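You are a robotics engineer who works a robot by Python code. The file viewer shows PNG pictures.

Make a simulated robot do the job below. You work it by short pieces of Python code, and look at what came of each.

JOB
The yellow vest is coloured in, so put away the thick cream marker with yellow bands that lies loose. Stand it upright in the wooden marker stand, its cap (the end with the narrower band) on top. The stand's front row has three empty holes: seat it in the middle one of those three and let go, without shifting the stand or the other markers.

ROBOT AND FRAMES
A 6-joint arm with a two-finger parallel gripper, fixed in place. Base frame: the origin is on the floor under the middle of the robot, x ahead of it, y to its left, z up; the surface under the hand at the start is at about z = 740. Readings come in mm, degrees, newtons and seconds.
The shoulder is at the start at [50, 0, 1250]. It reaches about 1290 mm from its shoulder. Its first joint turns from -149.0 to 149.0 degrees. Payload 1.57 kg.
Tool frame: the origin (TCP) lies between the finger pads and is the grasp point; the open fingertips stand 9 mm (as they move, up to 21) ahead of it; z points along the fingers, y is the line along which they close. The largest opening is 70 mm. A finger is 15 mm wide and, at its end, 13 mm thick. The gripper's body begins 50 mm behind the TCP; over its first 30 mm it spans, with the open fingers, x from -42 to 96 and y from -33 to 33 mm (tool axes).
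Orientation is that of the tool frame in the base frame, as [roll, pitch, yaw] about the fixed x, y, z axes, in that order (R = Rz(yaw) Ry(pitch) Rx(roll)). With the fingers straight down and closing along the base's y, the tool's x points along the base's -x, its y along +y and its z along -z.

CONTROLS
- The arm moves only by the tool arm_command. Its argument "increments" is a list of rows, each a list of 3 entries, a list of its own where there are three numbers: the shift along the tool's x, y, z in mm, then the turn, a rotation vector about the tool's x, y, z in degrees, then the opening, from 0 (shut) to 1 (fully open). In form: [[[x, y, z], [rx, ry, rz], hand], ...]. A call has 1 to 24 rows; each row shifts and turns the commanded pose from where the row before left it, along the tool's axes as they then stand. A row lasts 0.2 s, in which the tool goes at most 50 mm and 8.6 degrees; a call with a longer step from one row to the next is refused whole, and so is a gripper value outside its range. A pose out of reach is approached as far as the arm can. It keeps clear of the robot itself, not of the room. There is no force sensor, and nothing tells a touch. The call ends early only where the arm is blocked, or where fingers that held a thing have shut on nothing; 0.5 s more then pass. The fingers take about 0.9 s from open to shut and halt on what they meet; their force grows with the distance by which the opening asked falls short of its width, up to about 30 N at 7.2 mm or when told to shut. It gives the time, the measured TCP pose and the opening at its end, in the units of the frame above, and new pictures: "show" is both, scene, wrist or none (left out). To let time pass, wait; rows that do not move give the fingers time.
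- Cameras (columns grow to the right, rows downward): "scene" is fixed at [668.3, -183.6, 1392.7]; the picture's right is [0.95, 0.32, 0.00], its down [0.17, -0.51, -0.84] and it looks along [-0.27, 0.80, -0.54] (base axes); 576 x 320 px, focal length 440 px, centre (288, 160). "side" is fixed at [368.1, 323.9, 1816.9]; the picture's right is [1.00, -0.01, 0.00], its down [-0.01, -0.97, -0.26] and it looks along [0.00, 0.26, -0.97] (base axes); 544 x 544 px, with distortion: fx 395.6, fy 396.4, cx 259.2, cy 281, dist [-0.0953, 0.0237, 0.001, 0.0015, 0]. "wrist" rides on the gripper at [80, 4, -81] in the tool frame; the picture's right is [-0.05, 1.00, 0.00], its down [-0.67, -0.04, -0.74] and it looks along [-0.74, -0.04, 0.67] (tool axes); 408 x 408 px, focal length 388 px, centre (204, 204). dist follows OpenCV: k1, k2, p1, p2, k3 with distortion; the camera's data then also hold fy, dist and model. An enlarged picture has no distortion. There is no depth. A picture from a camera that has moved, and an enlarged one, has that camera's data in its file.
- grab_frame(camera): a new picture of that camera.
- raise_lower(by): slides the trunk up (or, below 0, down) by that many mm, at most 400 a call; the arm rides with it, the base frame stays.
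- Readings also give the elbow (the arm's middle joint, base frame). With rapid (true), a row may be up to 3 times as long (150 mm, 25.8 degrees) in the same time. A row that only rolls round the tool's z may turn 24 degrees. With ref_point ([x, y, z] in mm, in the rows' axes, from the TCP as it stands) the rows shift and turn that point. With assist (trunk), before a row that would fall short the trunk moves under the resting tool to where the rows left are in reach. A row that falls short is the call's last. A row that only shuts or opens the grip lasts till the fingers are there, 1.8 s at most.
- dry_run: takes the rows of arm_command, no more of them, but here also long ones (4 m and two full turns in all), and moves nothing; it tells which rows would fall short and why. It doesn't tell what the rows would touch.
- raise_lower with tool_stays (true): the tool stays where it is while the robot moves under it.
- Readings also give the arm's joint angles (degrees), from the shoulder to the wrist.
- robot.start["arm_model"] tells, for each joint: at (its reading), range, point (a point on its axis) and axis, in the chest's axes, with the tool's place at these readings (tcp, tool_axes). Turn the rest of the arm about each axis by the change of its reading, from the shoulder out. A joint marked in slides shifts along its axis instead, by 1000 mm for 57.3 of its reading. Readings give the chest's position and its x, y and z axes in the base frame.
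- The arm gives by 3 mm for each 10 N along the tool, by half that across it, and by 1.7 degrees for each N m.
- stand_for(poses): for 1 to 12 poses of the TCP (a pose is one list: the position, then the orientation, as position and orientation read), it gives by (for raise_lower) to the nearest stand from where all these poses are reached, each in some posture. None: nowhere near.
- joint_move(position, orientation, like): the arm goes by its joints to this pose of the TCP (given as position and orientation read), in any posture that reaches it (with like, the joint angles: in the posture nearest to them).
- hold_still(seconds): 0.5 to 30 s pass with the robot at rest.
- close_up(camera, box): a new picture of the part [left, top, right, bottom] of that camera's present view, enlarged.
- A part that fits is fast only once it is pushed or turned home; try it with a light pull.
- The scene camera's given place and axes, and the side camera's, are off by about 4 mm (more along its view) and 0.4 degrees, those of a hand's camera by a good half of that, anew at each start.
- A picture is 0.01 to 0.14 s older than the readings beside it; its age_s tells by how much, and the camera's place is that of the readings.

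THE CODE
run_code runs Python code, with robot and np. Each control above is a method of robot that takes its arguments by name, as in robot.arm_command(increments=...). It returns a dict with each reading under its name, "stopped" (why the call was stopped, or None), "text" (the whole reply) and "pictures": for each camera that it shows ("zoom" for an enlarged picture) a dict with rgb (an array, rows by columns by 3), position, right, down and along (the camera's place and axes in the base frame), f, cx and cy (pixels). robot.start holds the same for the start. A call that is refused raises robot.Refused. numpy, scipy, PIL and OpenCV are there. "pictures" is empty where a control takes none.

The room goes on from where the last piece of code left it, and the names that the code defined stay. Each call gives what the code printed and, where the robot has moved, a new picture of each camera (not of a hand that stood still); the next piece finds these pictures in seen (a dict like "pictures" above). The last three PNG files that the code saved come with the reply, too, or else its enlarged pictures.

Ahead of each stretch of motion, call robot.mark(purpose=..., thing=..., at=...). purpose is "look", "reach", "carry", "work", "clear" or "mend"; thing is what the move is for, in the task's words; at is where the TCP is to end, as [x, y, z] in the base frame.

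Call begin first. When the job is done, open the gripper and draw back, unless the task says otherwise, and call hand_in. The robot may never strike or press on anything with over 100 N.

Request:
begin()

```text
The code runs in /workdir/runs/start0.
time: 0.0
position: [-42.7, 548.7, 1062.5]
orientation: [-179.9, 0.0, 179.9]
opening: 69.4
joint angles: [-99.6, 0.0, 2.2, 2.2, 0.0, -90.0, 99.6]
elbow: [-24.8, 449.7, 1249.6]
trunk travel left (down, up): [-745.0, 225.0]
chest position: [1.0, -0.4, 1249.0]
chest axes: [[1.0, 0.0, 0.0001], [0.0, 1.0, -0.0001], [-0.0001, 0.0001, 1.0]]
at 0 s; pictures: scene, wrist, side
```

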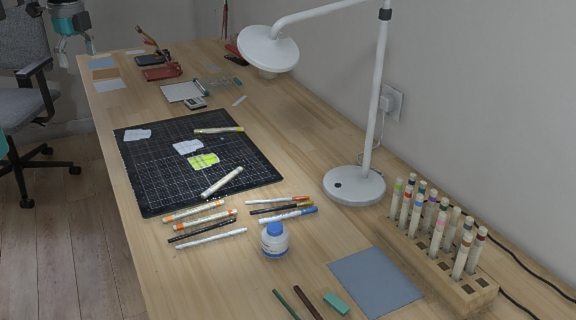

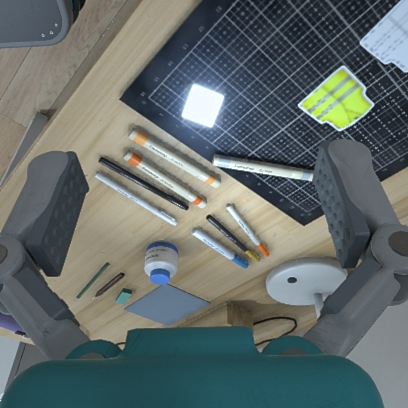

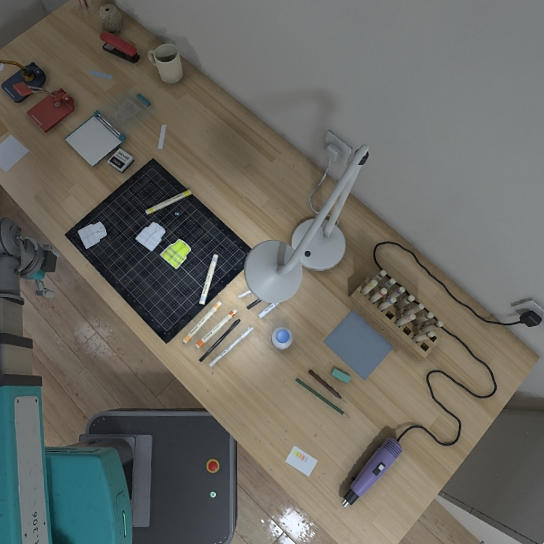

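```python
print(robot.start.keys())
for k,v in robot.start.items():
    if k!='pictures': print(k, v)
for c,p in robot.start['pictures'].items():
    print(c,{k:v for k,v in p.items() if k!='rgb'})
from PIL import Image
def cu(cam, box, name):
    r=robot.close_up(camera=cam, box=box)
    p=r['pictures']['zoom']
    Image.fromarray(p['rgb']).save(name)
    print(name,p['rgb'].shape,{k:v for k,v in p.items() if k!='rgb'})
    return p
z1=cu('side',[130,165,210,245],'a.png')
z2=cu('side',[345,260,455,370],'b.png')
z3=cu('scene',[370,165,520,320],'c.png')
```

```text
dict_keys(['stopped', 'text', 'time', 'position', 'orientation', 'opening', 'joint angles', 'elbow', 'trunk travel left (down, up)', 'chest position', 'chest axes', 'pictures', 'arm_model'])
stopped None
text time: 0.0
position: [-42.7, 548.7, 1062.5]
orientation: [-179.9, 0.0, 179.9]
opening: 69.4
joint angles: [-99.6, 0.0, 2.2, 2.2, 0.0, -90.0, 99.6]
elbow: [-24.8, 449.7, 1249.6]
trunk travel left (down, up): [-745.0, 225.0]
chest position: [1.0, -0.4, 1249.0]
chest axes: [[1.0, 0.0, 0.0001], [0.0, 1.0, -0.0001], [-0.0001, 0.0001, 1.0]]
time 0.0
position [-42.7, 548.7, 1062.5]
orientation [-179.9, 0.0, 179.9]
opening 69.4
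joint angles [-99.6, 0.0, 2.2, 2.2, 0.0, -90.0, 99.6]
elbow [-24.8, 449.7, 1249.6]
trunk travel left (down, up) [-745.0, 225.0]
chest position [1.0, -0.4, 1249.0]
chest axes [[1.0, 0.0, 0.0001], [0.0, 1.0, -0.0001], [-0.0001, 0.0001, 1.0]]
arm_model {'at': [-99.58, 0.0, 2.19, 2.19, 0.0, -90.0, 99.58], 'range': [[-147.0, 147.0], [0.0, 0.0], [0.0, 18.0], [0.0, 18.0], [-164.0, 164.0], [-115.0, 115.0], [-172.0, 172.0]], 'point': [[50.1, -0.1, -109.9], [50.1, -0.1, 0.1], [-16.1, 392.6, 0.2], [-25.8, 450.1, 0.2], [-25.8, 450.1, 0.2], [-42.5, 548.7, 0.2], [-42.5, 548.7, -64.8]], 'axis': [[-0.0001, 0.0001, -1.0], [0.0, 0.0, 0.0], [-0.1664, 0.9861, 0.0001], [-0.1664, 0.9861, 0.0001], [-0.1664, 0.9861, 0.0001], [0.9861, 0.1664, -0.0001], [-0.0001, 0.0, -1.0]], 'slides': [False, False, True, True, False, False, False], 'tcp': [-42.5, 548.7, -185.9], 'tool_axes': [[-1.0, 0.0, 0.0001], [0.0, 1.0, 0.0], [-0.0001, 0.0, -1.0]]}
scene {'position': array([ 668.3, -183.6, 1392.7]), 'right': array([0.9475, 0.3197, 0.    ]), 'down': array([ 0.1714, -0.5082, -0.844 ]), 'along': array([-0.2698,  0.7997, -0.5363]), 'f': 439.6, 'cx': 288.0, 'cy': 160.0, 'age_s': 0.09}
wrist {'position': array([-122.6,  554.2, 1142.8]), 'right': array([5.400e-02, 9.986e-01, 8.000e-04]), 'down': array([ 0.6656, -0.0365,  0.7454]), 'along': array([ 0.7444, -0.0397, -0.6666]), 'f': 387.5, 'cx': 204.0, 'cy': 204.0, 'age_s': 0.025}
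side {'position': array([ 368.1,  323.9, 1816.9]), 'right': array([ 0.9999, -0.0144,  0.    ]), 'down': array([-0.0139, -0.9651, -0.2617]), 'along': array([ 0.0038,  0.2616, -0.9652]), 'f': 395.6, 'cx': 259.2, 'cy': 281.0, 'fy': 396.4, 'dist': array([-0.0953,  0.0237,  0.001 ,  0.0015,  0.    ]), 'model': 'radial', 'age_s': 0.12}
a.png (544, 544, 3) {'position': array([ 368.1,  323.9, 1816.9]), 'right': array([ 0.9999, -0.0144,  0.    ]), 'down': array([-0.0139, -0.9651, -0.2617]), 'along': array([ 0.0038,  0.2616, -0.9652]), 'f': 2604.6, 'cx': 868.7, 'cy': 779.6, 'age_s': 0.12}
b.png (544, 544, 3) {'position': array([ 368.1,  323.9, 1816.9]), 'right': array([ 0.9999, -0.0144,  0.    ]), 'down': array([-0.0139, -0.9651, -0.2617]), 'along': array([ 0.0038,  0.2616, -0.9652]), 'f': 1877.3, 'cx': -408.7, 'cy': 107.0, 'age_s': 0.12}
c.png (320, 576, 3) {'position': array([ 668.3, -183.6, 1392.7]), 'right': array([0.9475, 0.3197, 0.    ]), 'down': array([ 0.1714, -0.5082, -0.844 ]), 'along': array([-0.2698,  0.7997, -0.5363]), 'f': 907.6, 'cx': -18.6, 'cy': -10.3, 'age_s': 0.09}
at 0 s; pictures: a.png, b.png, c.png
```

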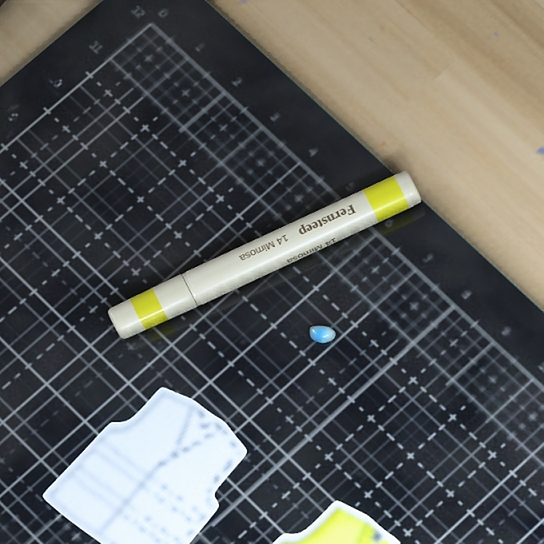

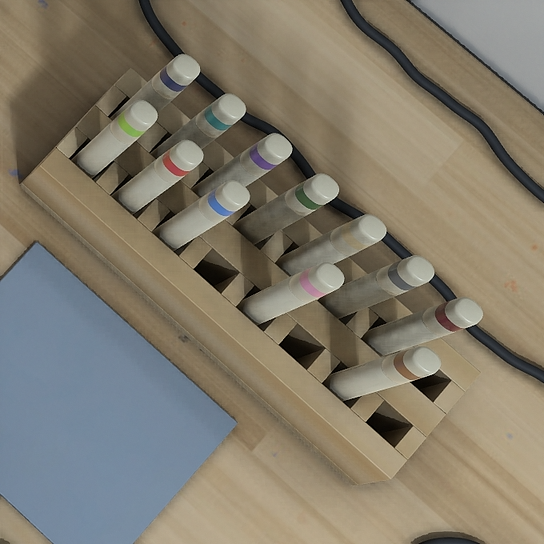

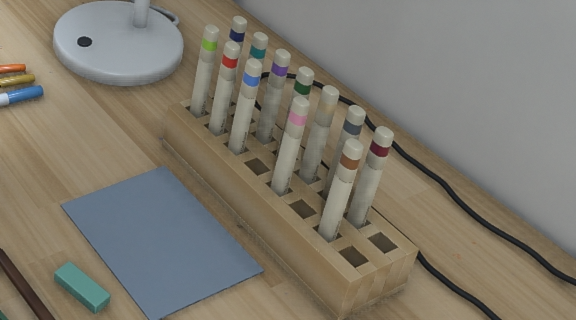

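```python
z4=cu('scene',[175,103,271,156],'a.png')
z5=cu('scene',[410,240,506,293],'b.png')
z6=cu('scene',[410,195,506,248],'c.png')
```

```text
a.png (320, 576, 3) {'position': array([ 668.3, -183.6, 1392.7]), 'right': array([0.9475, 0.3197, 0.    ]), 'down': array([ 0.1714, -0.5082, -0.844 ]), 'along': array([-0.2698,  0.7997, -0.5363]), 'f': 2637.6, 'cx': 678.0, 'cy': 343.0, 'age_s': 0.09}
b.png (320, 576, 3) {'position': array([ 668.3, -183.6, 1392.7]), 'right': array([0.9475, 0.3197, 0.    ]), 'down': array([ 0.1714, -0.5082, -0.844 ]), 'along': array([-0.2698,  0.7997, -0.5363]), 'f': 2637.6, 'cx': -732.0, 'cy': -479.0, 'age_s': 0.09}
c.png (320, 576, 3) {'position': array([ 668.3, -183.6, 1392.7]), 'right': array([0.9475, 0.3197, 0.    ]), 'down': array([ 0.1714, -0.5082, -0.844 ]), 'along': array([-0.2698,  0.7997, -0.5363]), 'f': 2637.6, 'cx': -732.0, 'cy': -209.0, 'age_s': 0.09}
at 0 s; pictures: a.png, b.png, c.png
```

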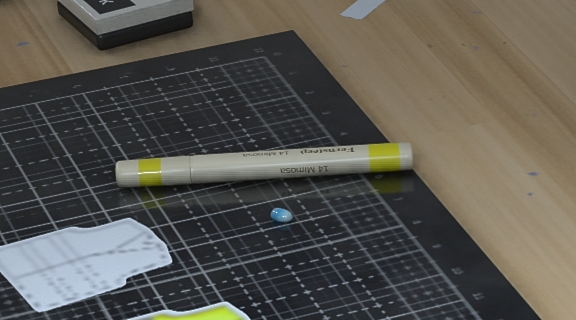

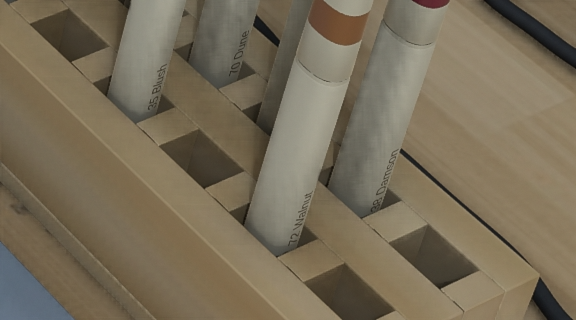

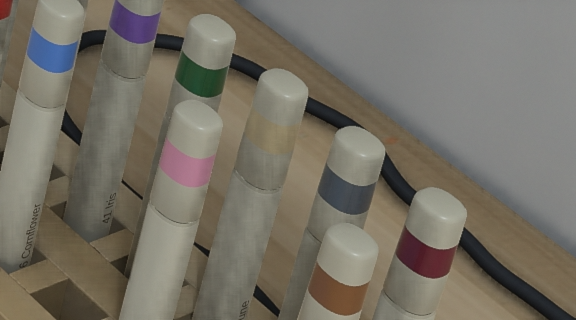

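```python
import cv2
def big(p,name,s=2,box=None):
    im=p['rgb']
    if box: im=im[box[1]:box[3],box[0]:box[2]]
    Image.fromarray(cv2.resize(im,None,fx=s,fy=s,interpolation=cv2.INTER_CUBIC)).save(name)
z7=cu('side',[380,295,450,365],'a.png')
big(z7,'a.png',2)
big(z5,'b.png',2)
big(z1,'c.png',2)
```

```text
a.png (544, 544, 3) {'position': array([ 368.1,  323.9, 1816.9]), 'right': array([ 0.9999, -0.0144,  0.    ]), 'down': array([-0.0139, -0.9651, -0.2617]), 'along': array([ 0.0038,  0.2616, -0.9652]), 'f': 2927.8, 'cx': -901.1, 'cy': -97.3, 'age_s': 0.12}
at 0 s; pictures: a.png, b.png, c.png
```

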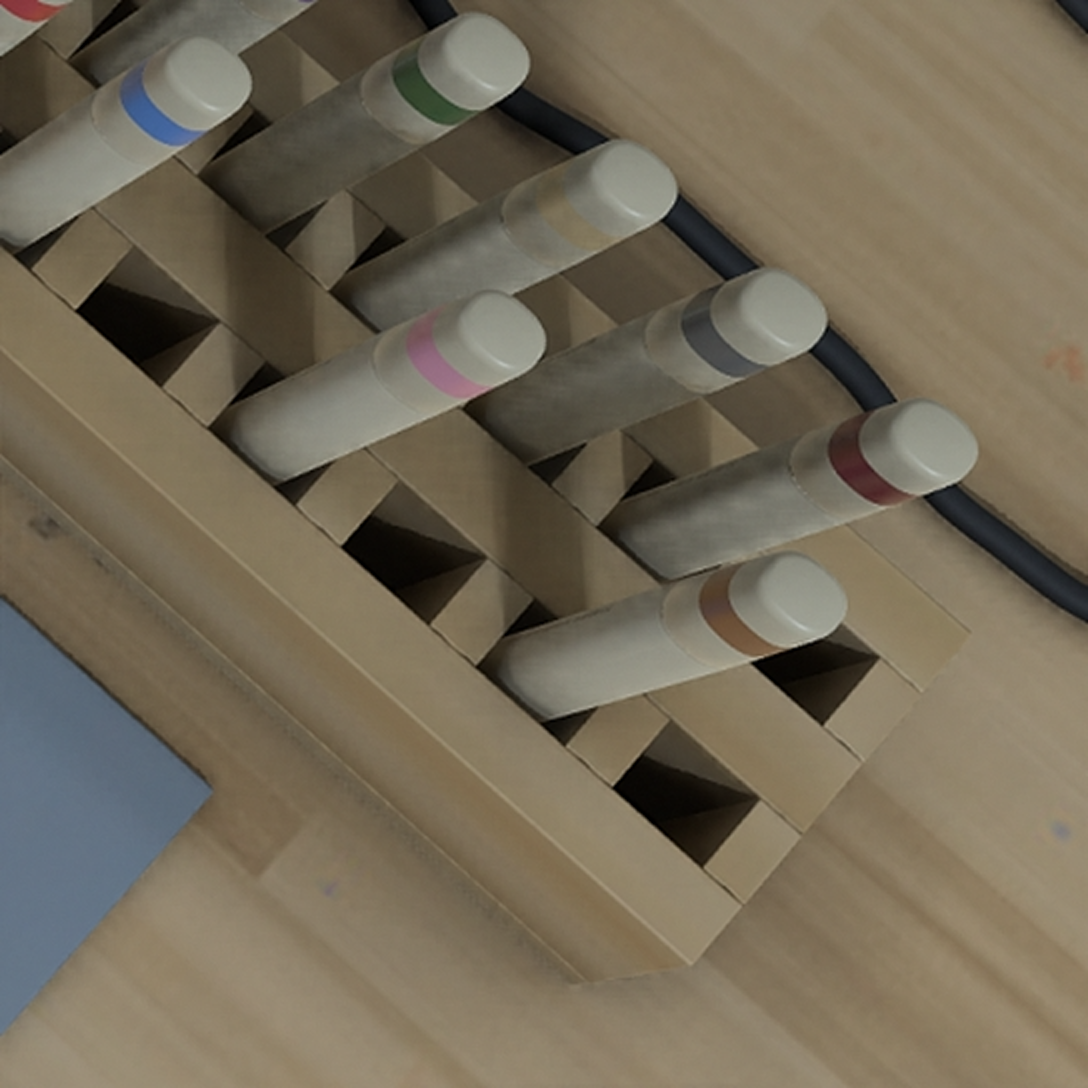

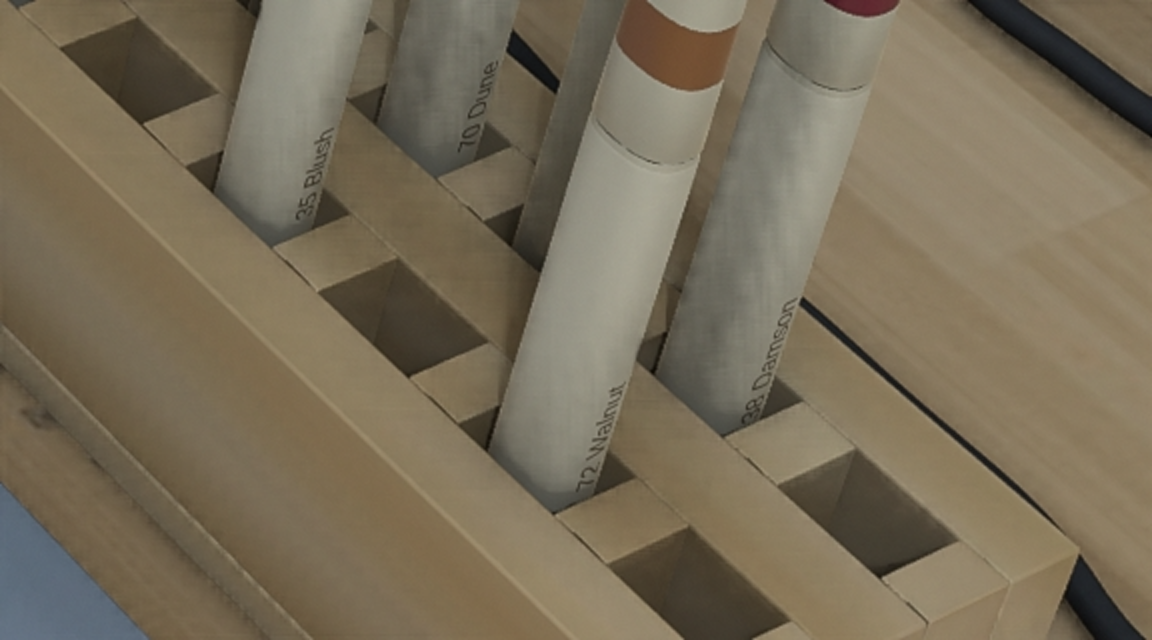

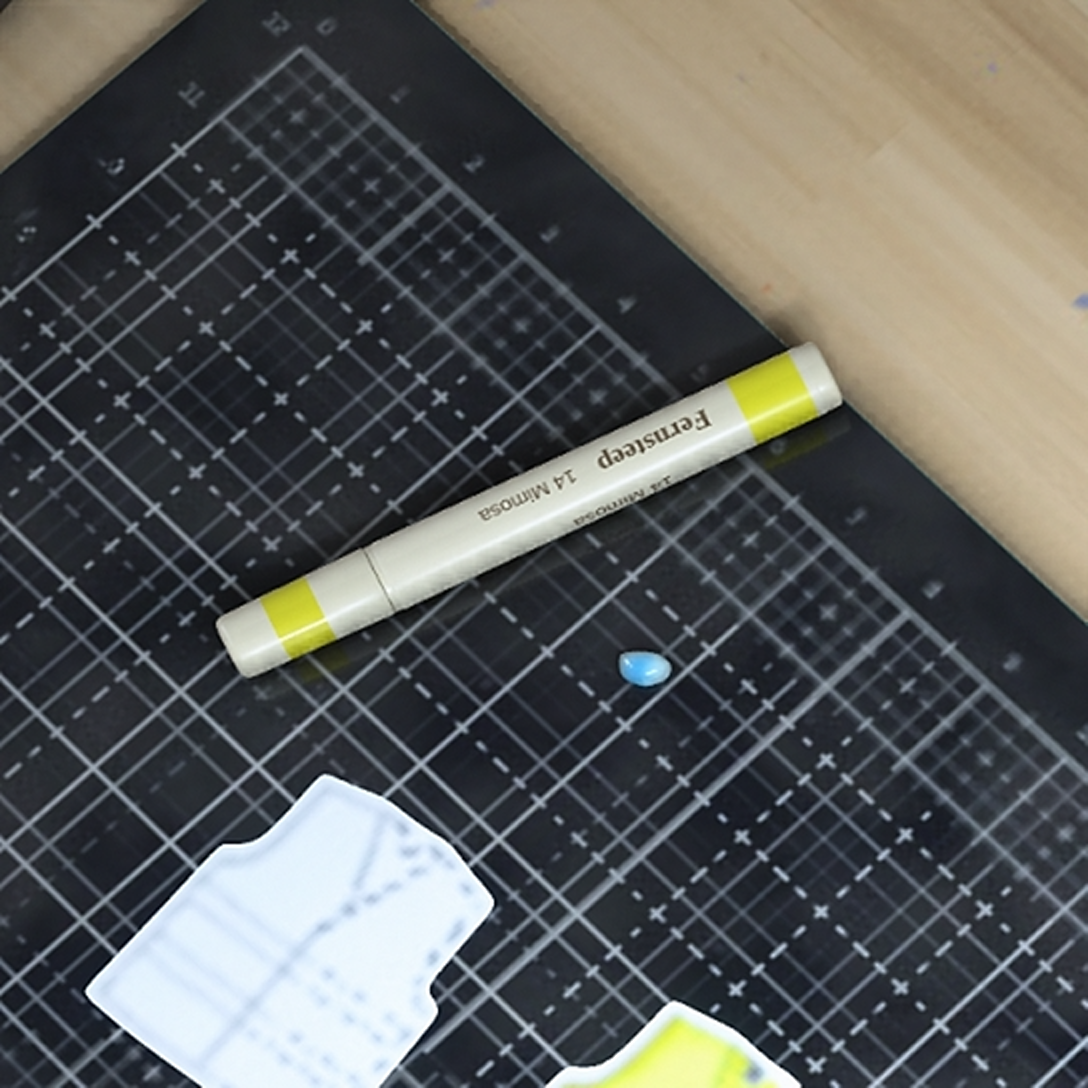

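```python
np.set_printoptions(precision=2,suppress=True,linewidth=150)
from scipy.spatial.transform import Rotation as Rot
def ray(p,uv,s=1):
    u,v=uv[0]/s,uv[1]/s
    if 'dist' in p:
        K=np.array([[p['f'],0,p['cx']],[0,p['fy'],p['cy']],[0,0,1]])
        x,y=cv2.undistortPoints(np.array([[[u,v]]],float),K,p['dist'])[0,0]
    else:
        x=(u-p['cx'])/p['f'];y=(v-p['cy'])/p['f']
    d=p['along']+x*p['right']+y*p['down']
    return np.array(p['position'],float),d/np.linalg.norm(d)
def tri(*rays):
    A=np.zeros((3,3));b=np.zeros(3)
    for o,d in rays:
        M=np.eye(3)-np.outer(d,d);A+=M;b+=M@o
    X=np.linalg.solve(A,b)
    return X,[round(float(np.linalg.norm(np.cross(X-o,d))),2) for o,d in rays]
def onz(r,z):
    o,d=r;return o+d*(z-o[2])/d[2]
def proj(p,X,s=1):
    X=np.array(X,float)-p['position'];z=X@p['along']
    return np.array([p['cx']+p['f']*(X@p['right'])/z,p['cy']+p['f']*(X@p['down'])/z]).T*s
pairs={'h6_FL':((342,547),(318,292)),'h6_BL':((399,481),(397,257)),'h6_BR':((486,558),(489,342)),'h6_FR':((429,624),(411,377)),
'h4_FL':((76,310),(60,47)),'h4_BL':((134,246),(137,17)),'h4_BR':((219,321),(219,92)),'h4_FR':((161,386),(143,124)),
'h8_FL':((613,786),(609,565)),'h8_BL':((670,721),(689,527)),
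'b8_BR':((879,657),(959,541)),'b8_FR':((822,724),(881,578)),'corner':((971,632),(1079,552))}
for k,(a,b) in pairs.items():
    print(k,*tri(ray(z7,a,2),ray(z5,b,2)))
print('pink top',*tri(ray(z7,(502,333),2),ray(z6,(198,114))))
print('brown top',*tri(ray(z7,(803,595),2),ray(z6,(350,238))))
print('grey top',*tri(ray(z7,(782,310),2),ray(z6,(360,141))))
print('sheet corner',onz(ray(z7,(211,791),2),740), *tri(ray(z7,(211,791),2),ray(z3,(263,270))))
print('cap end',*tri(ray(z1,(231,648),2),ray(z4,(117,174))))
print('tail end',*tri(ray(z1,(828,372),2),ray(z4,(412,156))))
print('bead',*tri(ray(z1,(645,668),2),ray(z4,(281,215))))
print('grid corner',*tri(ray(z1,(302,47),2),ray(z4,(266,57))))
```

```text
h6_FL [744.46 461.16 790.85] [1.97, 1.97]
h6_BL [755.74 472.63 791.01] [1.94, 1.94]
h6_BR [769.75 458.98 790.53] [1.83, 1.83]
h6_FR [758.56 447.6  790.53] [1.72, 1.72]
h4_FL [701.73 503.72 791.36] [2.03, 2.03]
h4_BL [713.15 515.08 791.35] [2.05, 2.05]
h4_BR [727.02 501.48 791.1 ] [1.95, 1.95]
h4_FR [715.78 490.08 790.94] [1.8, 1.8]
h8_FL [787.5  419.18 789.93] [1.76, 1.76]
h8_BL [798.62 430.21 790.28] [1.79, 1.79]
b8_BR [836.61 440.85 789.65] [1.94, 1.94]
b8_FR [825.22 429.39 789.87] [1.76, 1.76]
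corner [853.54 445.06 788.93] [2.02, 2.02]
pink top [736.36 481.31 893.3 ] [1.56, 1.56]
brown top [778.82 438.97 893.  ] [1.74, 1.74]
grey top [781.83 484.55 892.57] [1.53, 1.53]
sheet corner [736.48 424.42 740.  ] [733.44 423.55 741.96] [2.32, 2.32]
cap end [ 39.26 821.18 760.1 ] [4.27, 4.27]
tail end [169.08 887.61 758.82] [3.7, 3.7]
bead [130.03 817.61 755.18] [3.87, 3.87]
grid corner [ 44.9  974.18 754.09] [3.81, 3.81]
at 0 s; pictures: none, as the robot has not moved
```

```python
r=robot.dry_run(increments=[[[0,0,100],[0,0,0],1],[[-80,270,100],[0,0,0],1],[[0,0,95],[0,0,0],1]])
print(r['text'])
g1=cu('scene',[30,0,138,60],'a.png')
g2=cu('side',[0,215,90,305],'b.png')
l1=cu('scene',[220,0,420,111],'c.png')
big(g1,'a.png');big(g2,'b.png')
```

```text
would fall short: row 1, 2, 3 (row 1: the arm can't take that pose from this posture; short by 100.0 mm and 0.0 degrees; no clear posture reaches the last pose from here; with assist the robot looks for a place from which the rows are in reach)
a.png (320, 576, 3) {'position': array([ 668.3, -183.6, 1392.7]), 'right': array([0.95, 0.32, 0.  ]), 'down': array([ 0.17, -0.51, -0.84]), 'along': array([-0.27,  0.8 , -0.54]), 'f': 2344.5, 'cx': 1376.0, 'cy': 853.3, 'age_s': 0.09}
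b.png (544, 544, 3) {'position': array([ 368.1,  323.9, 1816.9]), 'right': array([ 1.  , -0.01,  0.  ]), 'down': array([-0.01, -0.97, -0.26]), 'along': array([ 0.  ,  0.26, -0.97]), 'f': 2174.9, 'cx': 1492.5, 'cy': 393.7, 'age_s': 0.12}
c.png (320, 576, 3) {'position': array([ 668.3, -183.6, 1392.7]), 'right': array([0.95, 0.32, 0.  ]), 'down': array([ 0.17, -0.51, -0.84]), 'along': array([-0.27,  0.8 , -0.54]), 'f': 1266.0, 'cx': 195.8, 'cy': 460.8, 'age_s': 0.09}
at 0 s; pictures: scene, wrist, side, c.png, a.png, b.png
```

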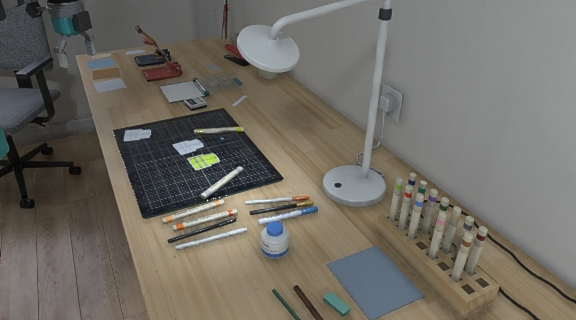

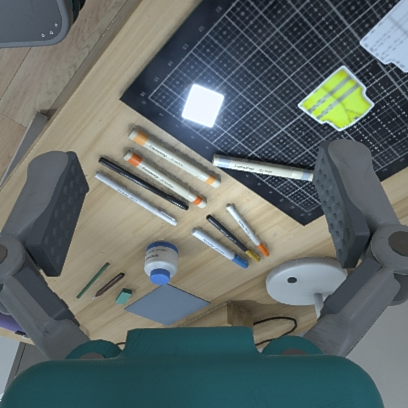

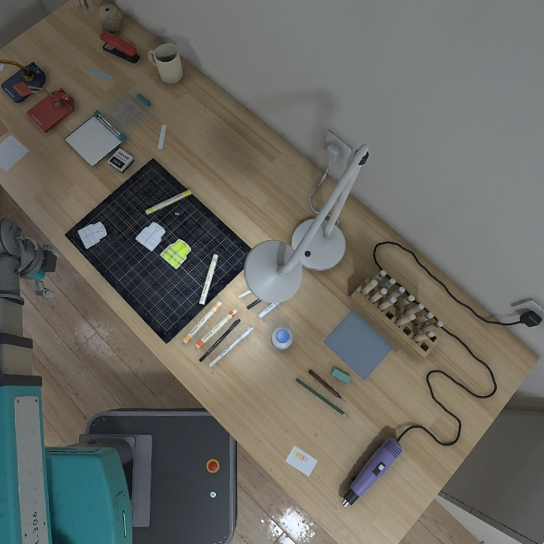

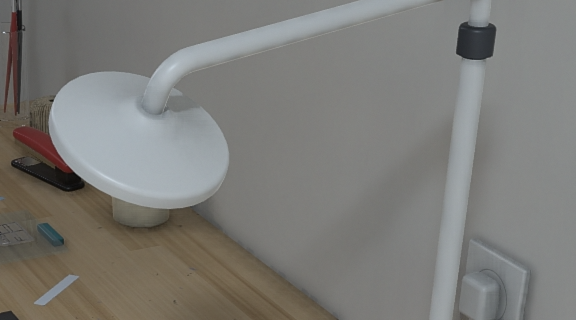

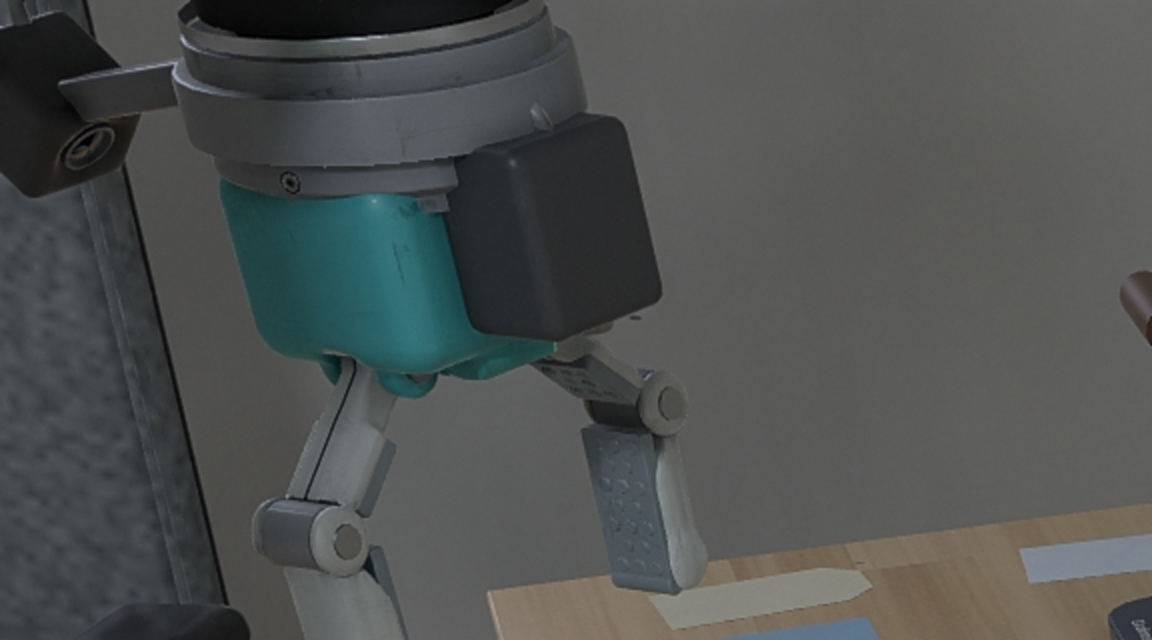

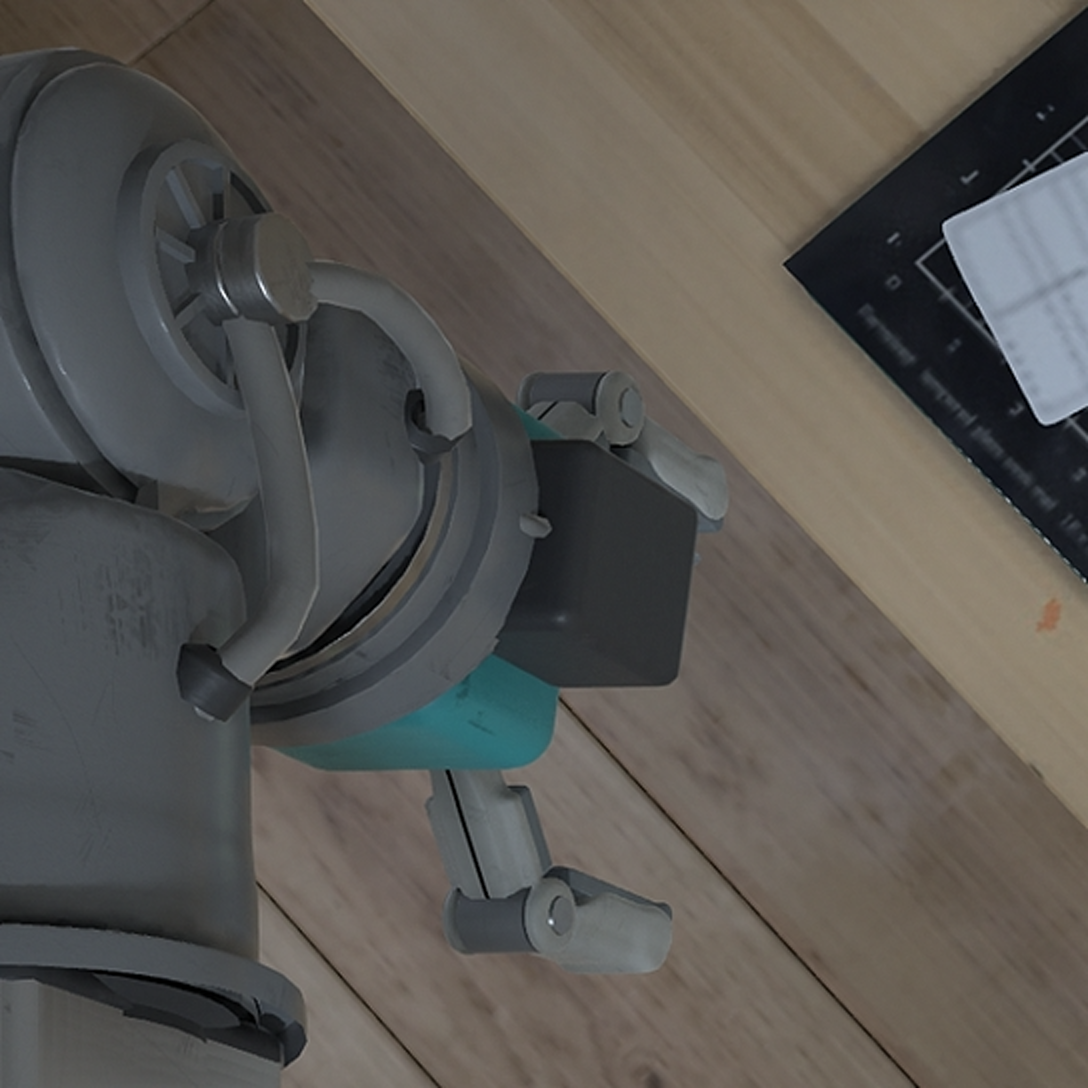

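```python
for dz in [2,5,10,20,30,40,60,-10,-30,-60]:
    print(dz, robot.dry_run(increments=[[[0,0,dz],[0,0,0],1]])['text'])
print('xy',robot.dry_run(increments=[[[-80,270,0],[0,0,0],1]]))
print('tilt',robot.dry_run(increments=[[[0,0,0],[0,-20,0],1]])['text'])
print('steps',robot.dry_run(increments=[[[0,0,10],[0,0,0],1]]*12)['text'])
print(robot.stand_for(poses=[[40,820,765,180,0,180]]))
```

```text
2 every row is in reach
5 would fall short: row 1 (row 1: the arm can't take that pose from this posture; short by 5.0 mm and 0.0 degrees; no clear posture reaches the last pose from here; with assist the robot looks for a place from which the rows are in reach)
10 would fall short: row 1 (row 1: the arm can't take that pose from this posture; short by 10.0 mm and 0.0 degrees; no clear posture reaches the last pose from here; with assist the robot looks for a place from which the rows are in reach)
20 would fall short: row 1 (row 1: the arm can't take that pose from this posture; short by 20.0 mm and 0.0 degrees; no clear posture reaches the last pose from here; with assist the robot looks for a place from which the rows are in reach)
30 would fall short: row 1 (row 1: the arm can't take that pose from this posture; short by 30.0 mm and 0.0 degrees; no clear posture reaches the last pose from here; with assist the robot looks for a place from which the rows are in reach)
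40 would fall short: row 1 (row 1: the arm can't take that pose from this posture; short by 40.0 mm and 0.0 degrees; no clear posture reaches the last pose from here; with assist the robot looks for a place from which the rows are in reach)
60 would fall short: row 1 (row 1: the arm can't take that pose from this posture; short by 60.0 mm and 0.0 degrees; no clear posture reaches the last pose from here; with assist the robot looks for a place from which the rows are in reach)
-10 would fall short: row 1 (row 1: the arm can't take that pose from this posture; short by 10.0 mm and 0.0 degrees; no clear posture reaches the last pose from here; with assist the robot looks for a place from which the rows are in reach)
-30 would fall short: row 1 (row 1: the arm can't take that pose from this posture; short by 30.0 mm and 0.0 degrees; no clear posture reaches the last pose from here; with assist the robot looks for a place from which the rows are in reach)
-60 would fall short: row 1 (row 1: the arm can't take that pose from this posture; short by 60.0 mm and 0.0 degrees; no clear posture reaches the last pose from here; with assist the robot looks for a place from which the rows are in reach)
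xy {'stopped': None, 'text': 'every row is in reach', 'every row is in reach': '', 'pictures': {}}
tilt would fall short: row 1 (row 1: the arm would meet the robot's body; short by 0.0 mm and 18.0 degrees; no clear posture reaches the last pose from here; with assist the robot looks for a place from which the rows are in reach)
steps would fall short: row 1, 2, 3, 4, 5, 6, 7, 8, 9, 10, 11, 12 (row 1: the arm can't take that pose from this posture; short by 10.0 mm and 0.0 degrees; no clear posture reaches the last pose from here; with assist the robot looks for a place from which the rows are in reach)
{'stopped': None, 'text': 'by: -300.0', 'by': -300.0, 'pictures': {}}
at 0 s; pictures: scene, wrist, side
```

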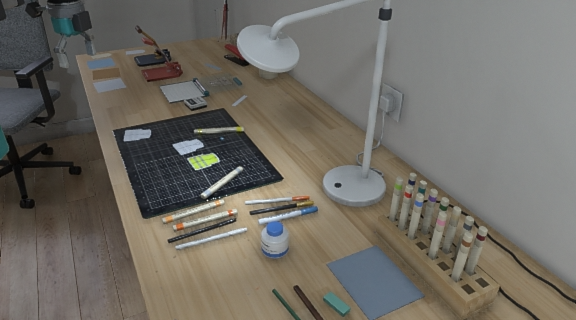

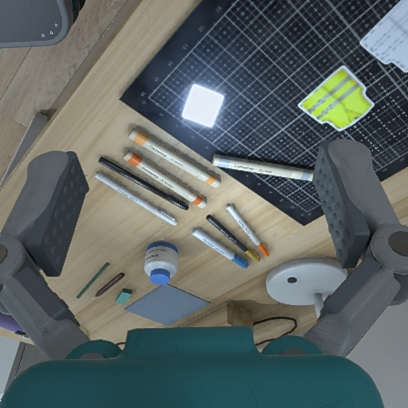

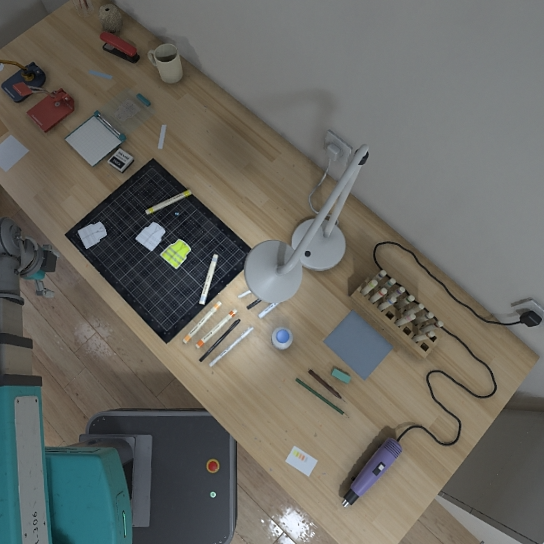

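```python
Z=np.array([0,0,1.]);LW=186.1;S=np.array([51.1,-0.5])
def Rof(o): return Rot.from_euler('xyz',o,degrees=True).as_matrix()
def eul(R): return Rot.from_matrix(R).as_euler('xyz',degrees=True)
def hv(a): return np.array([np.cos(np.radians(a)),np.sin(np.radians(a)),0])
def Rpick(yaw,a):
    m=hv(yaw);s,c=np.sin(np.radians(a)),np.cos(np.radians(a))
    z=s*m-c*Z;x=-c*m-s*Z
    return np.column_stack([x,np.cross(z,x),z])
def Rplace(yaw,a): return Rpick(yaw,90-a)@Rot.from_euler('z',180,degrees=True).as_matrix()
def rows_from(p,R,poses):
    rows=[]
    for q,Q,h in poses:
        rows.append([(R.T@(q-p)).tolist(),Rot.from_matrix(R.T@Q).as_rotvec(degrees=True).tolist(),float(h)])
        p,R=q,Q
    return rows
P0=np.array(robot.start['position']);R0=Rof(robot.start['orientation'])
W0=P0-LW*R0[:,2];print(W0)
am=robot.start['arm_model']
def fk(q,chest=np.array([1,-0.4,1249.])):
    p=np.array(am['tcp']);R=np.array(am['tool_axes']).T
    for i in range(6,-1,-1):
        d=q[i]-am['at'][i];ax=np.array(am['axis'][i]);pt=np.array(am['point'][i])
        if i==1: continue
        if am['slides'][i]: p=p+ax*d*1000/57.3
        else:
            M=Rot.from_rotvec(ax/np.linalg.norm(ax)*d,degrees=True).as_matrix();p=pt+M@(p-pt);R=M@R
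    return p+chest,R
from scipy.optimize import least_squares
def ik(p,R,q0):
    def f(x):
        q=[x[0],0,x[1],x[1],x[2],x[3],x[4]];a,B=fk(q)
        return np.r_[(a-p)[:2],Rot.from_matrix(B.T@R).as_rotvec(degrees=True)*3]
    x=least_squares(f,[q0[0],q0[2],q0[4],q0[5],q0[6]]).x
    return np.array([x[0],0,x[1],x[1],x[2],x[3],x[4]])
q0=robot.start['joint angles']
for a in [0,10,20,25]:
    for nm,R,xy in [('pick',Rpick(27,a),(45,825)),('place',Rplace(45.3,a),(750,452))]:
        p=np.array([*xy,W0[2]+LW*R[2,2]])
        print(a,nm,R[:,0],R[:,2],ik(p,R,q0),robot.dry_run(increments=rows_from(P0,R0,[(p,R,1)]))['text'])
```

```text
[ -42.7   549.02 1248.6 ]
0 pick [-0.89 -0.45 -0.  ] [ 0.  0. -1.] [-90.43   0.     9.9    9.9   -0.01 -90.    63.43] every row is in reach
0 place [-0.  0.  1.] [ 0.7   0.71 -0.  ] [-29.42   0.     4.93   4.93 -90.    15.88 269.99] would fall short: row 1 (row 1: the arm can't take that pose from this posture; short by 815.0 mm and 147.0 degrees; another posture of the arm reaches the last pose; with assist the robot looks for a place from which the rows are in reach)
10 pick [-0.88 -0.45 -0.17] [ 0.15  0.08 -0.98] [-92.47   0.     9.5    9.5   -9.12 -85.87  65.8 ] every row is in reach
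10 place [0.12 0.12 0.98] [ 0.69  0.7  -0.17] [-29.49   0.     5.     5.    57.1  -18.64 121.5 ] would fall short: row 1 (row 1: the arm can't take that pose from this posture; short by 802.0 mm and 143.0 degrees; another posture of the arm reaches the last pose; with assist the robot looks for a place from which the rows are in reach)
20 pick [-0.84 -0.43 -0.34] [ 0.3   0.16 -0.94] [-94.51   0.     9.14   9.14 -18.59 -82.48  68.74] would fall short: row 1 (row 1: the arm can't take that pose from this posture; short by 230.0 mm and 26.0 degrees; another posture of the arm reaches the last pose; with assist the robot looks for a place from which the rows are in reach)
20 place [0.24 0.24 0.94] [ 0.66  0.67 -0.34] [ -29.69    0.      5.23    5.23 -143.53   25.18  320.75] would fall short: row 1 (row 1: the arm can't take that pose from this posture; short by 796.0 mm and 141.0 degrees; another posture of the arm reaches the last pose; with assist the robot looks for a place from which the rows are in reach)
25 pick [-0.81 -0.41 -0.42] [ 0.38  0.19 -0.91] [-95.51   0.     8.98   8.98 -23.46 -81.09  70.36] would fall short: row 1 (row 1: the arm can't take that pose from this posture; short by 254.0 mm and 33.0 degrees; another posture of the arm reaches the last pose; with assist the robot looks for a place from which the rows are in reach)
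25 place [0.3  0.3  0.91] [ 0.64  0.64 -0.42] [ -29.83    0.      5.41    5.41 -150.24   29.14  326.78] would fall short: row 1 (row 1: the arm can't take that pose from this posture; short by 794.0 mm and 140.0 degrees; another posture of the arm reaches the last pose; with assist the robot looks for a place from which the rows are in reach)
at 0 s; pictures: scene, wrist, side
```

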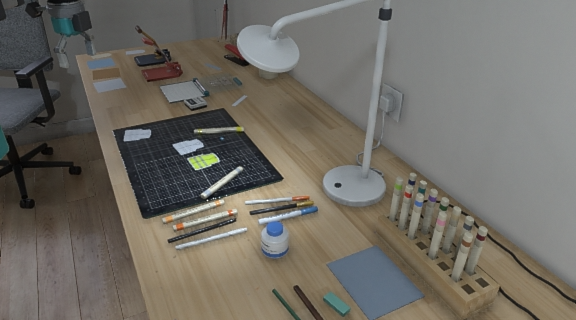

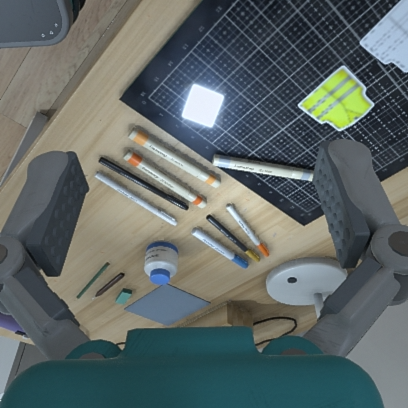

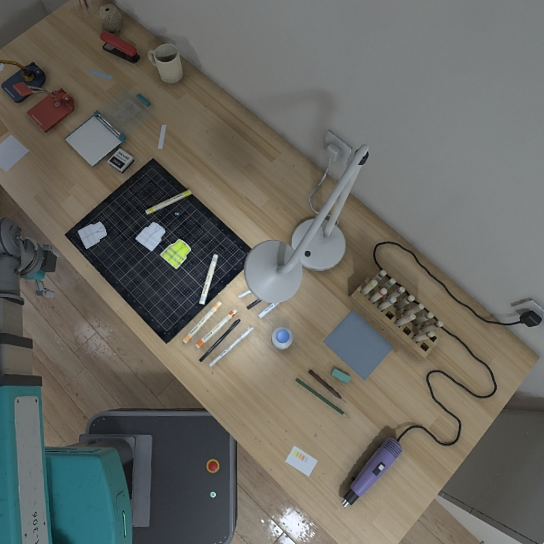

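```python
sp=robot.start['pictures']
print('lamp head',*tri(ray(sp['side'],(273,271)),ray(sp['scene'],(268,48))))
print('lamp neck',*tri(ray(sp['side'],(279,270)),ray(sp['scene'],(273,37))))
print('lamp base',*tri(ray(sp['side'],(318,243)),ray(sp['scene'],(354,184))))
print('glue top',*tri(ray(sp['side'],(282,335)),ray(sp['scene'],(274,226))))
m1=cu('side',[125,205,215,295],'a.png');big(m1,'a.png')
m2=cu('scene',[150,125,246,178],'b.png');big(m2,'b.png')
m3=cu('wrist',[258,0,408,150],'c.png');big(m3,'c.png',2)
```

```text
lamp head [ 394.18  523.39 1144.79] [1.42, 1.42]
lamp neck [ 404.53  519.08 1166.29] [0.44, 0.44]
lamp base [540.32 722.3  750.63] [2.72, 2.72]
glue top [426.13 453.61 801.75] [2.69, 2.69]
a.png (544, 544, 3) {'position': array([ 368.1,  323.9, 1816.9]), 'right': array([ 1.  , -0.01,  0.  ]), 'down': array([-0.01, -0.97, -0.26]), 'along': array([ 0.  ,  0.26, -0.97]), 'f': 2336.4, 'cx': 805.7, 'cy': 458.0, 'age_s': 0.12}
b.png (320, 576, 3) {'position': array([ 668.3, -183.6, 1392.7]), 'right': array([0.95, 0.32, 0.  ]), 'down': array([ 0.17, -0.51, -0.84]), 'along': array([-0.27,  0.8 , -0.54]), 'f': 2637.6, 'cx': 828.0, 'cy': 211.0, 'age_s': 0.09}
c.png (408, 408, 3) {'position': array([-122.6,  554.2, 1142.8]), 'right': array([0.05, 1.  , 0.  ]), 'down': array([ 0.67, -0.04,  0.75]), 'along': array([ 0.74, -0.04, -0.67]), 'f': 1054.1, 'cx': -146.9, 'cy': 554.9, 'age_s': 0.025}
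at 0 s; pictures: a.png, b.png, c.png
```

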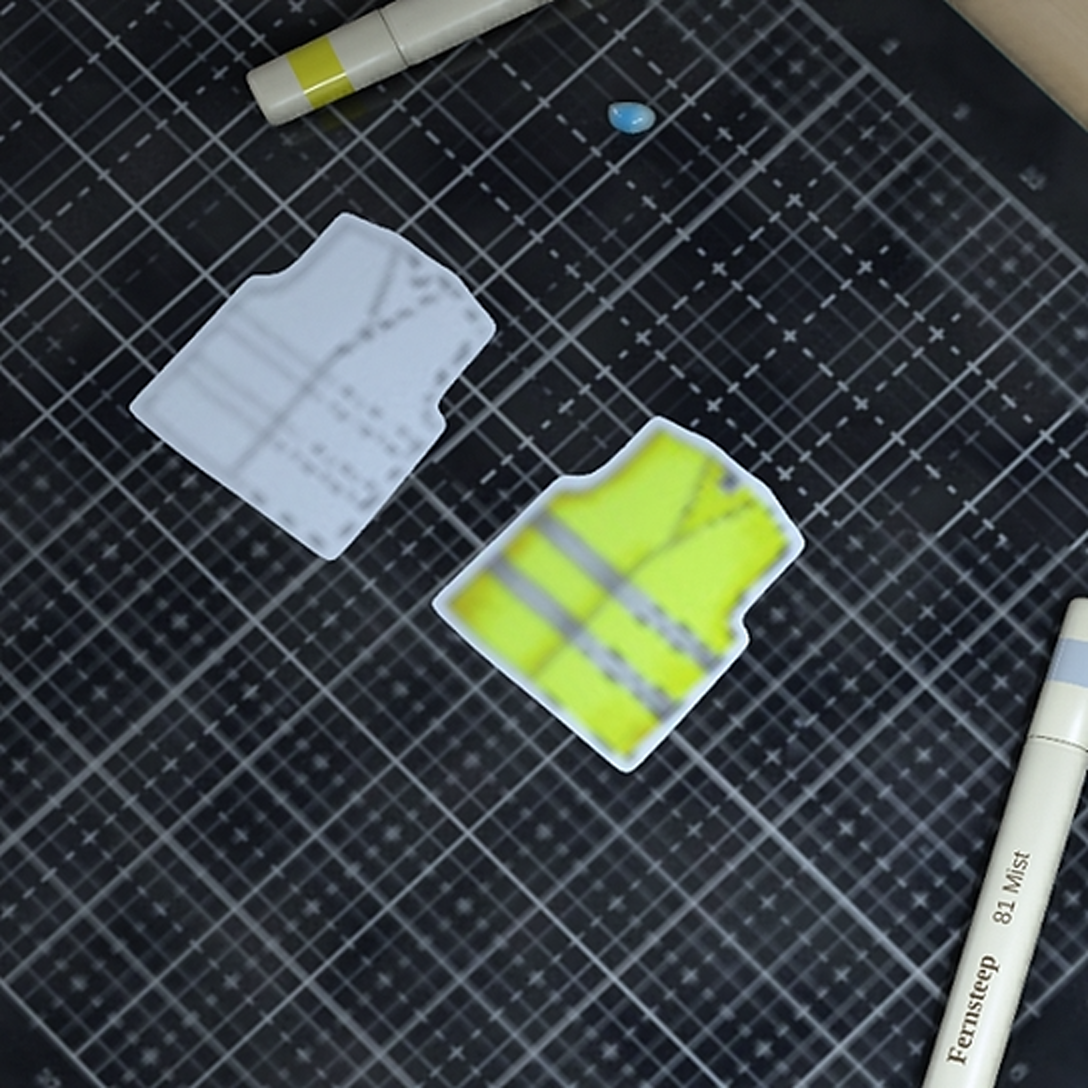

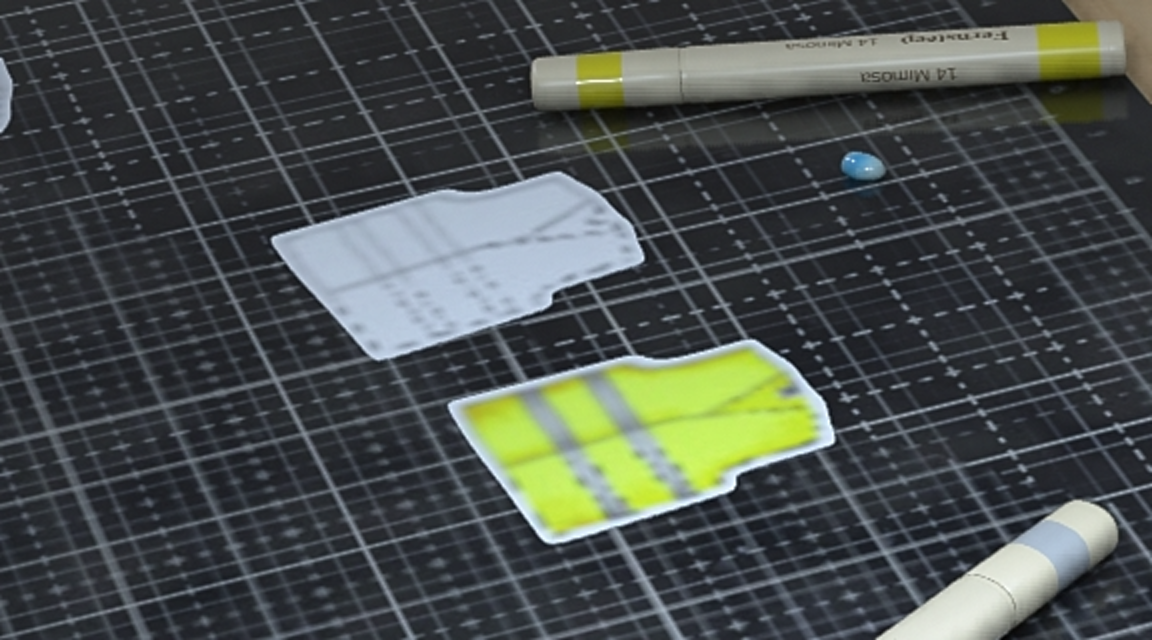

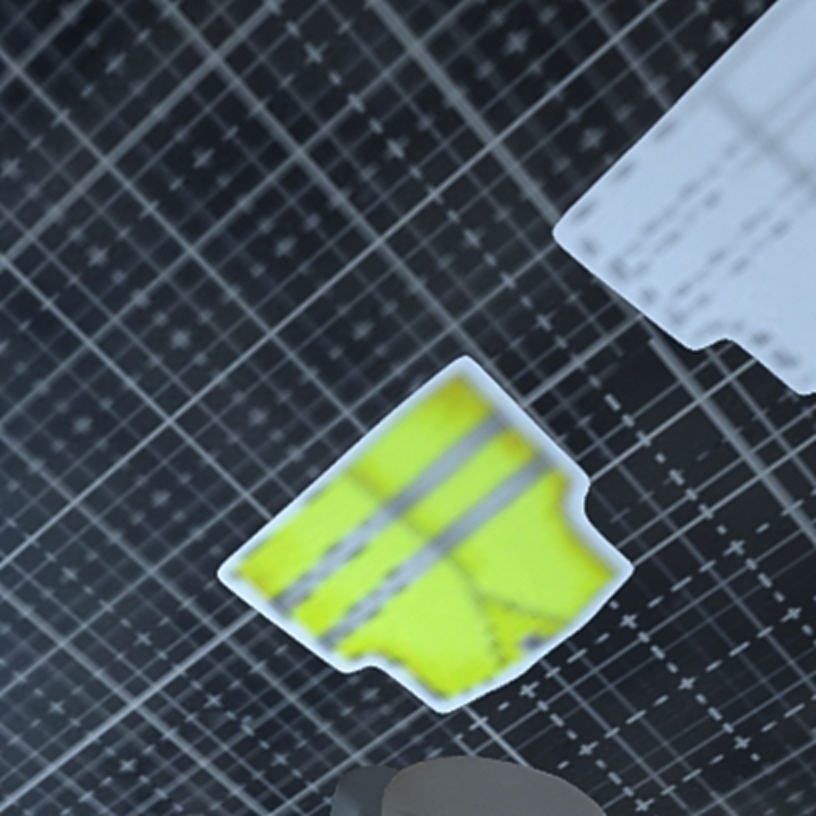

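```python
from PIL import ImageDraw
def zoom(cam,uv,half):
    W,H={'scene':(576,320),'side':(544,544),'wrist':(408,408)}[cam]
    hx=half*W/H;hy=half
    u=min(max(uv[0],hx),W-hx);v=min(max(uv[1],hy),H-hy)
    return robot.close_up(camera=cam,box=[int(round(u-hx)),int(round(v-hy)),int(round(u+hx)),int(round(v+hy))])['pictures']['zoom']
def patch(cam,uv,half=25,w=40,s=3):
    p=zoom(cam,uv,half)
    base=robot.grab_frame(camera=cam)['pictures'][cam]
    o,d=ray(base,uv);c=proj(p,o+d*500)
    x0=int(np.clip(c[0]-w,0,p['rgb'].shape[1]-2*w));y0=int(np.clip(c[1]-w,0,p['rgb'].shape[0]-2*w))
    q=dict(p);q['rgb']=cv2.resize(p['rgb'][y0:y0+2*w,x0:x0+2*w],None,fx=s,fy=s,interpolation=cv2.INTER_CUBIC)
    q['f']=p['f']*s;q['cx']=(p['cx']-x0)*s;q['cy']=(p['cy']-y0)*s
    return q
LM={'matA':{'side':(167,343),'scene':(143,219),'wrist':(120,99)},
'matB':{'side':(251,249),'scene':(285,179),'wrist':(304,225)},
'matC':{'side':(153,158),'scene':(223,108)},
'matD':{'side':(65,235),'scene':(113,130)},
'shA':{'side':(324,342),'scene':(328,264),'wrist':(166,283)},
'shB':{'side':(353,310),'scene':(377,245),'wrist':(212,303)},
'shC':{'side':(393,347),'scene':(424,296)}}
PT={k:{c:patch(c,uv,{'side':44,'scene':25,'wrist':34}[c]) for c,uv in v.items()} for k,v in LM.items()}
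def sheet(keys,name):
    im=np.zeros((720,240*len(keys),3),np.uint8)
    for i,k in enumerate(keys):
        for j,c in enumerate(['side','scene','wrist']):
            if c in PT[k]: im[j*240:j*240+240,i*240:i*240+240]=PT[k][c]['rgb']
    Image.fromarray(im).save(name)
sheet(['matA','matB','matC','matD'],'a.png');sheet(['shA','shB','shC'],'b.png')
```

```text
at 0 s; pictures: a.png, b.png
```

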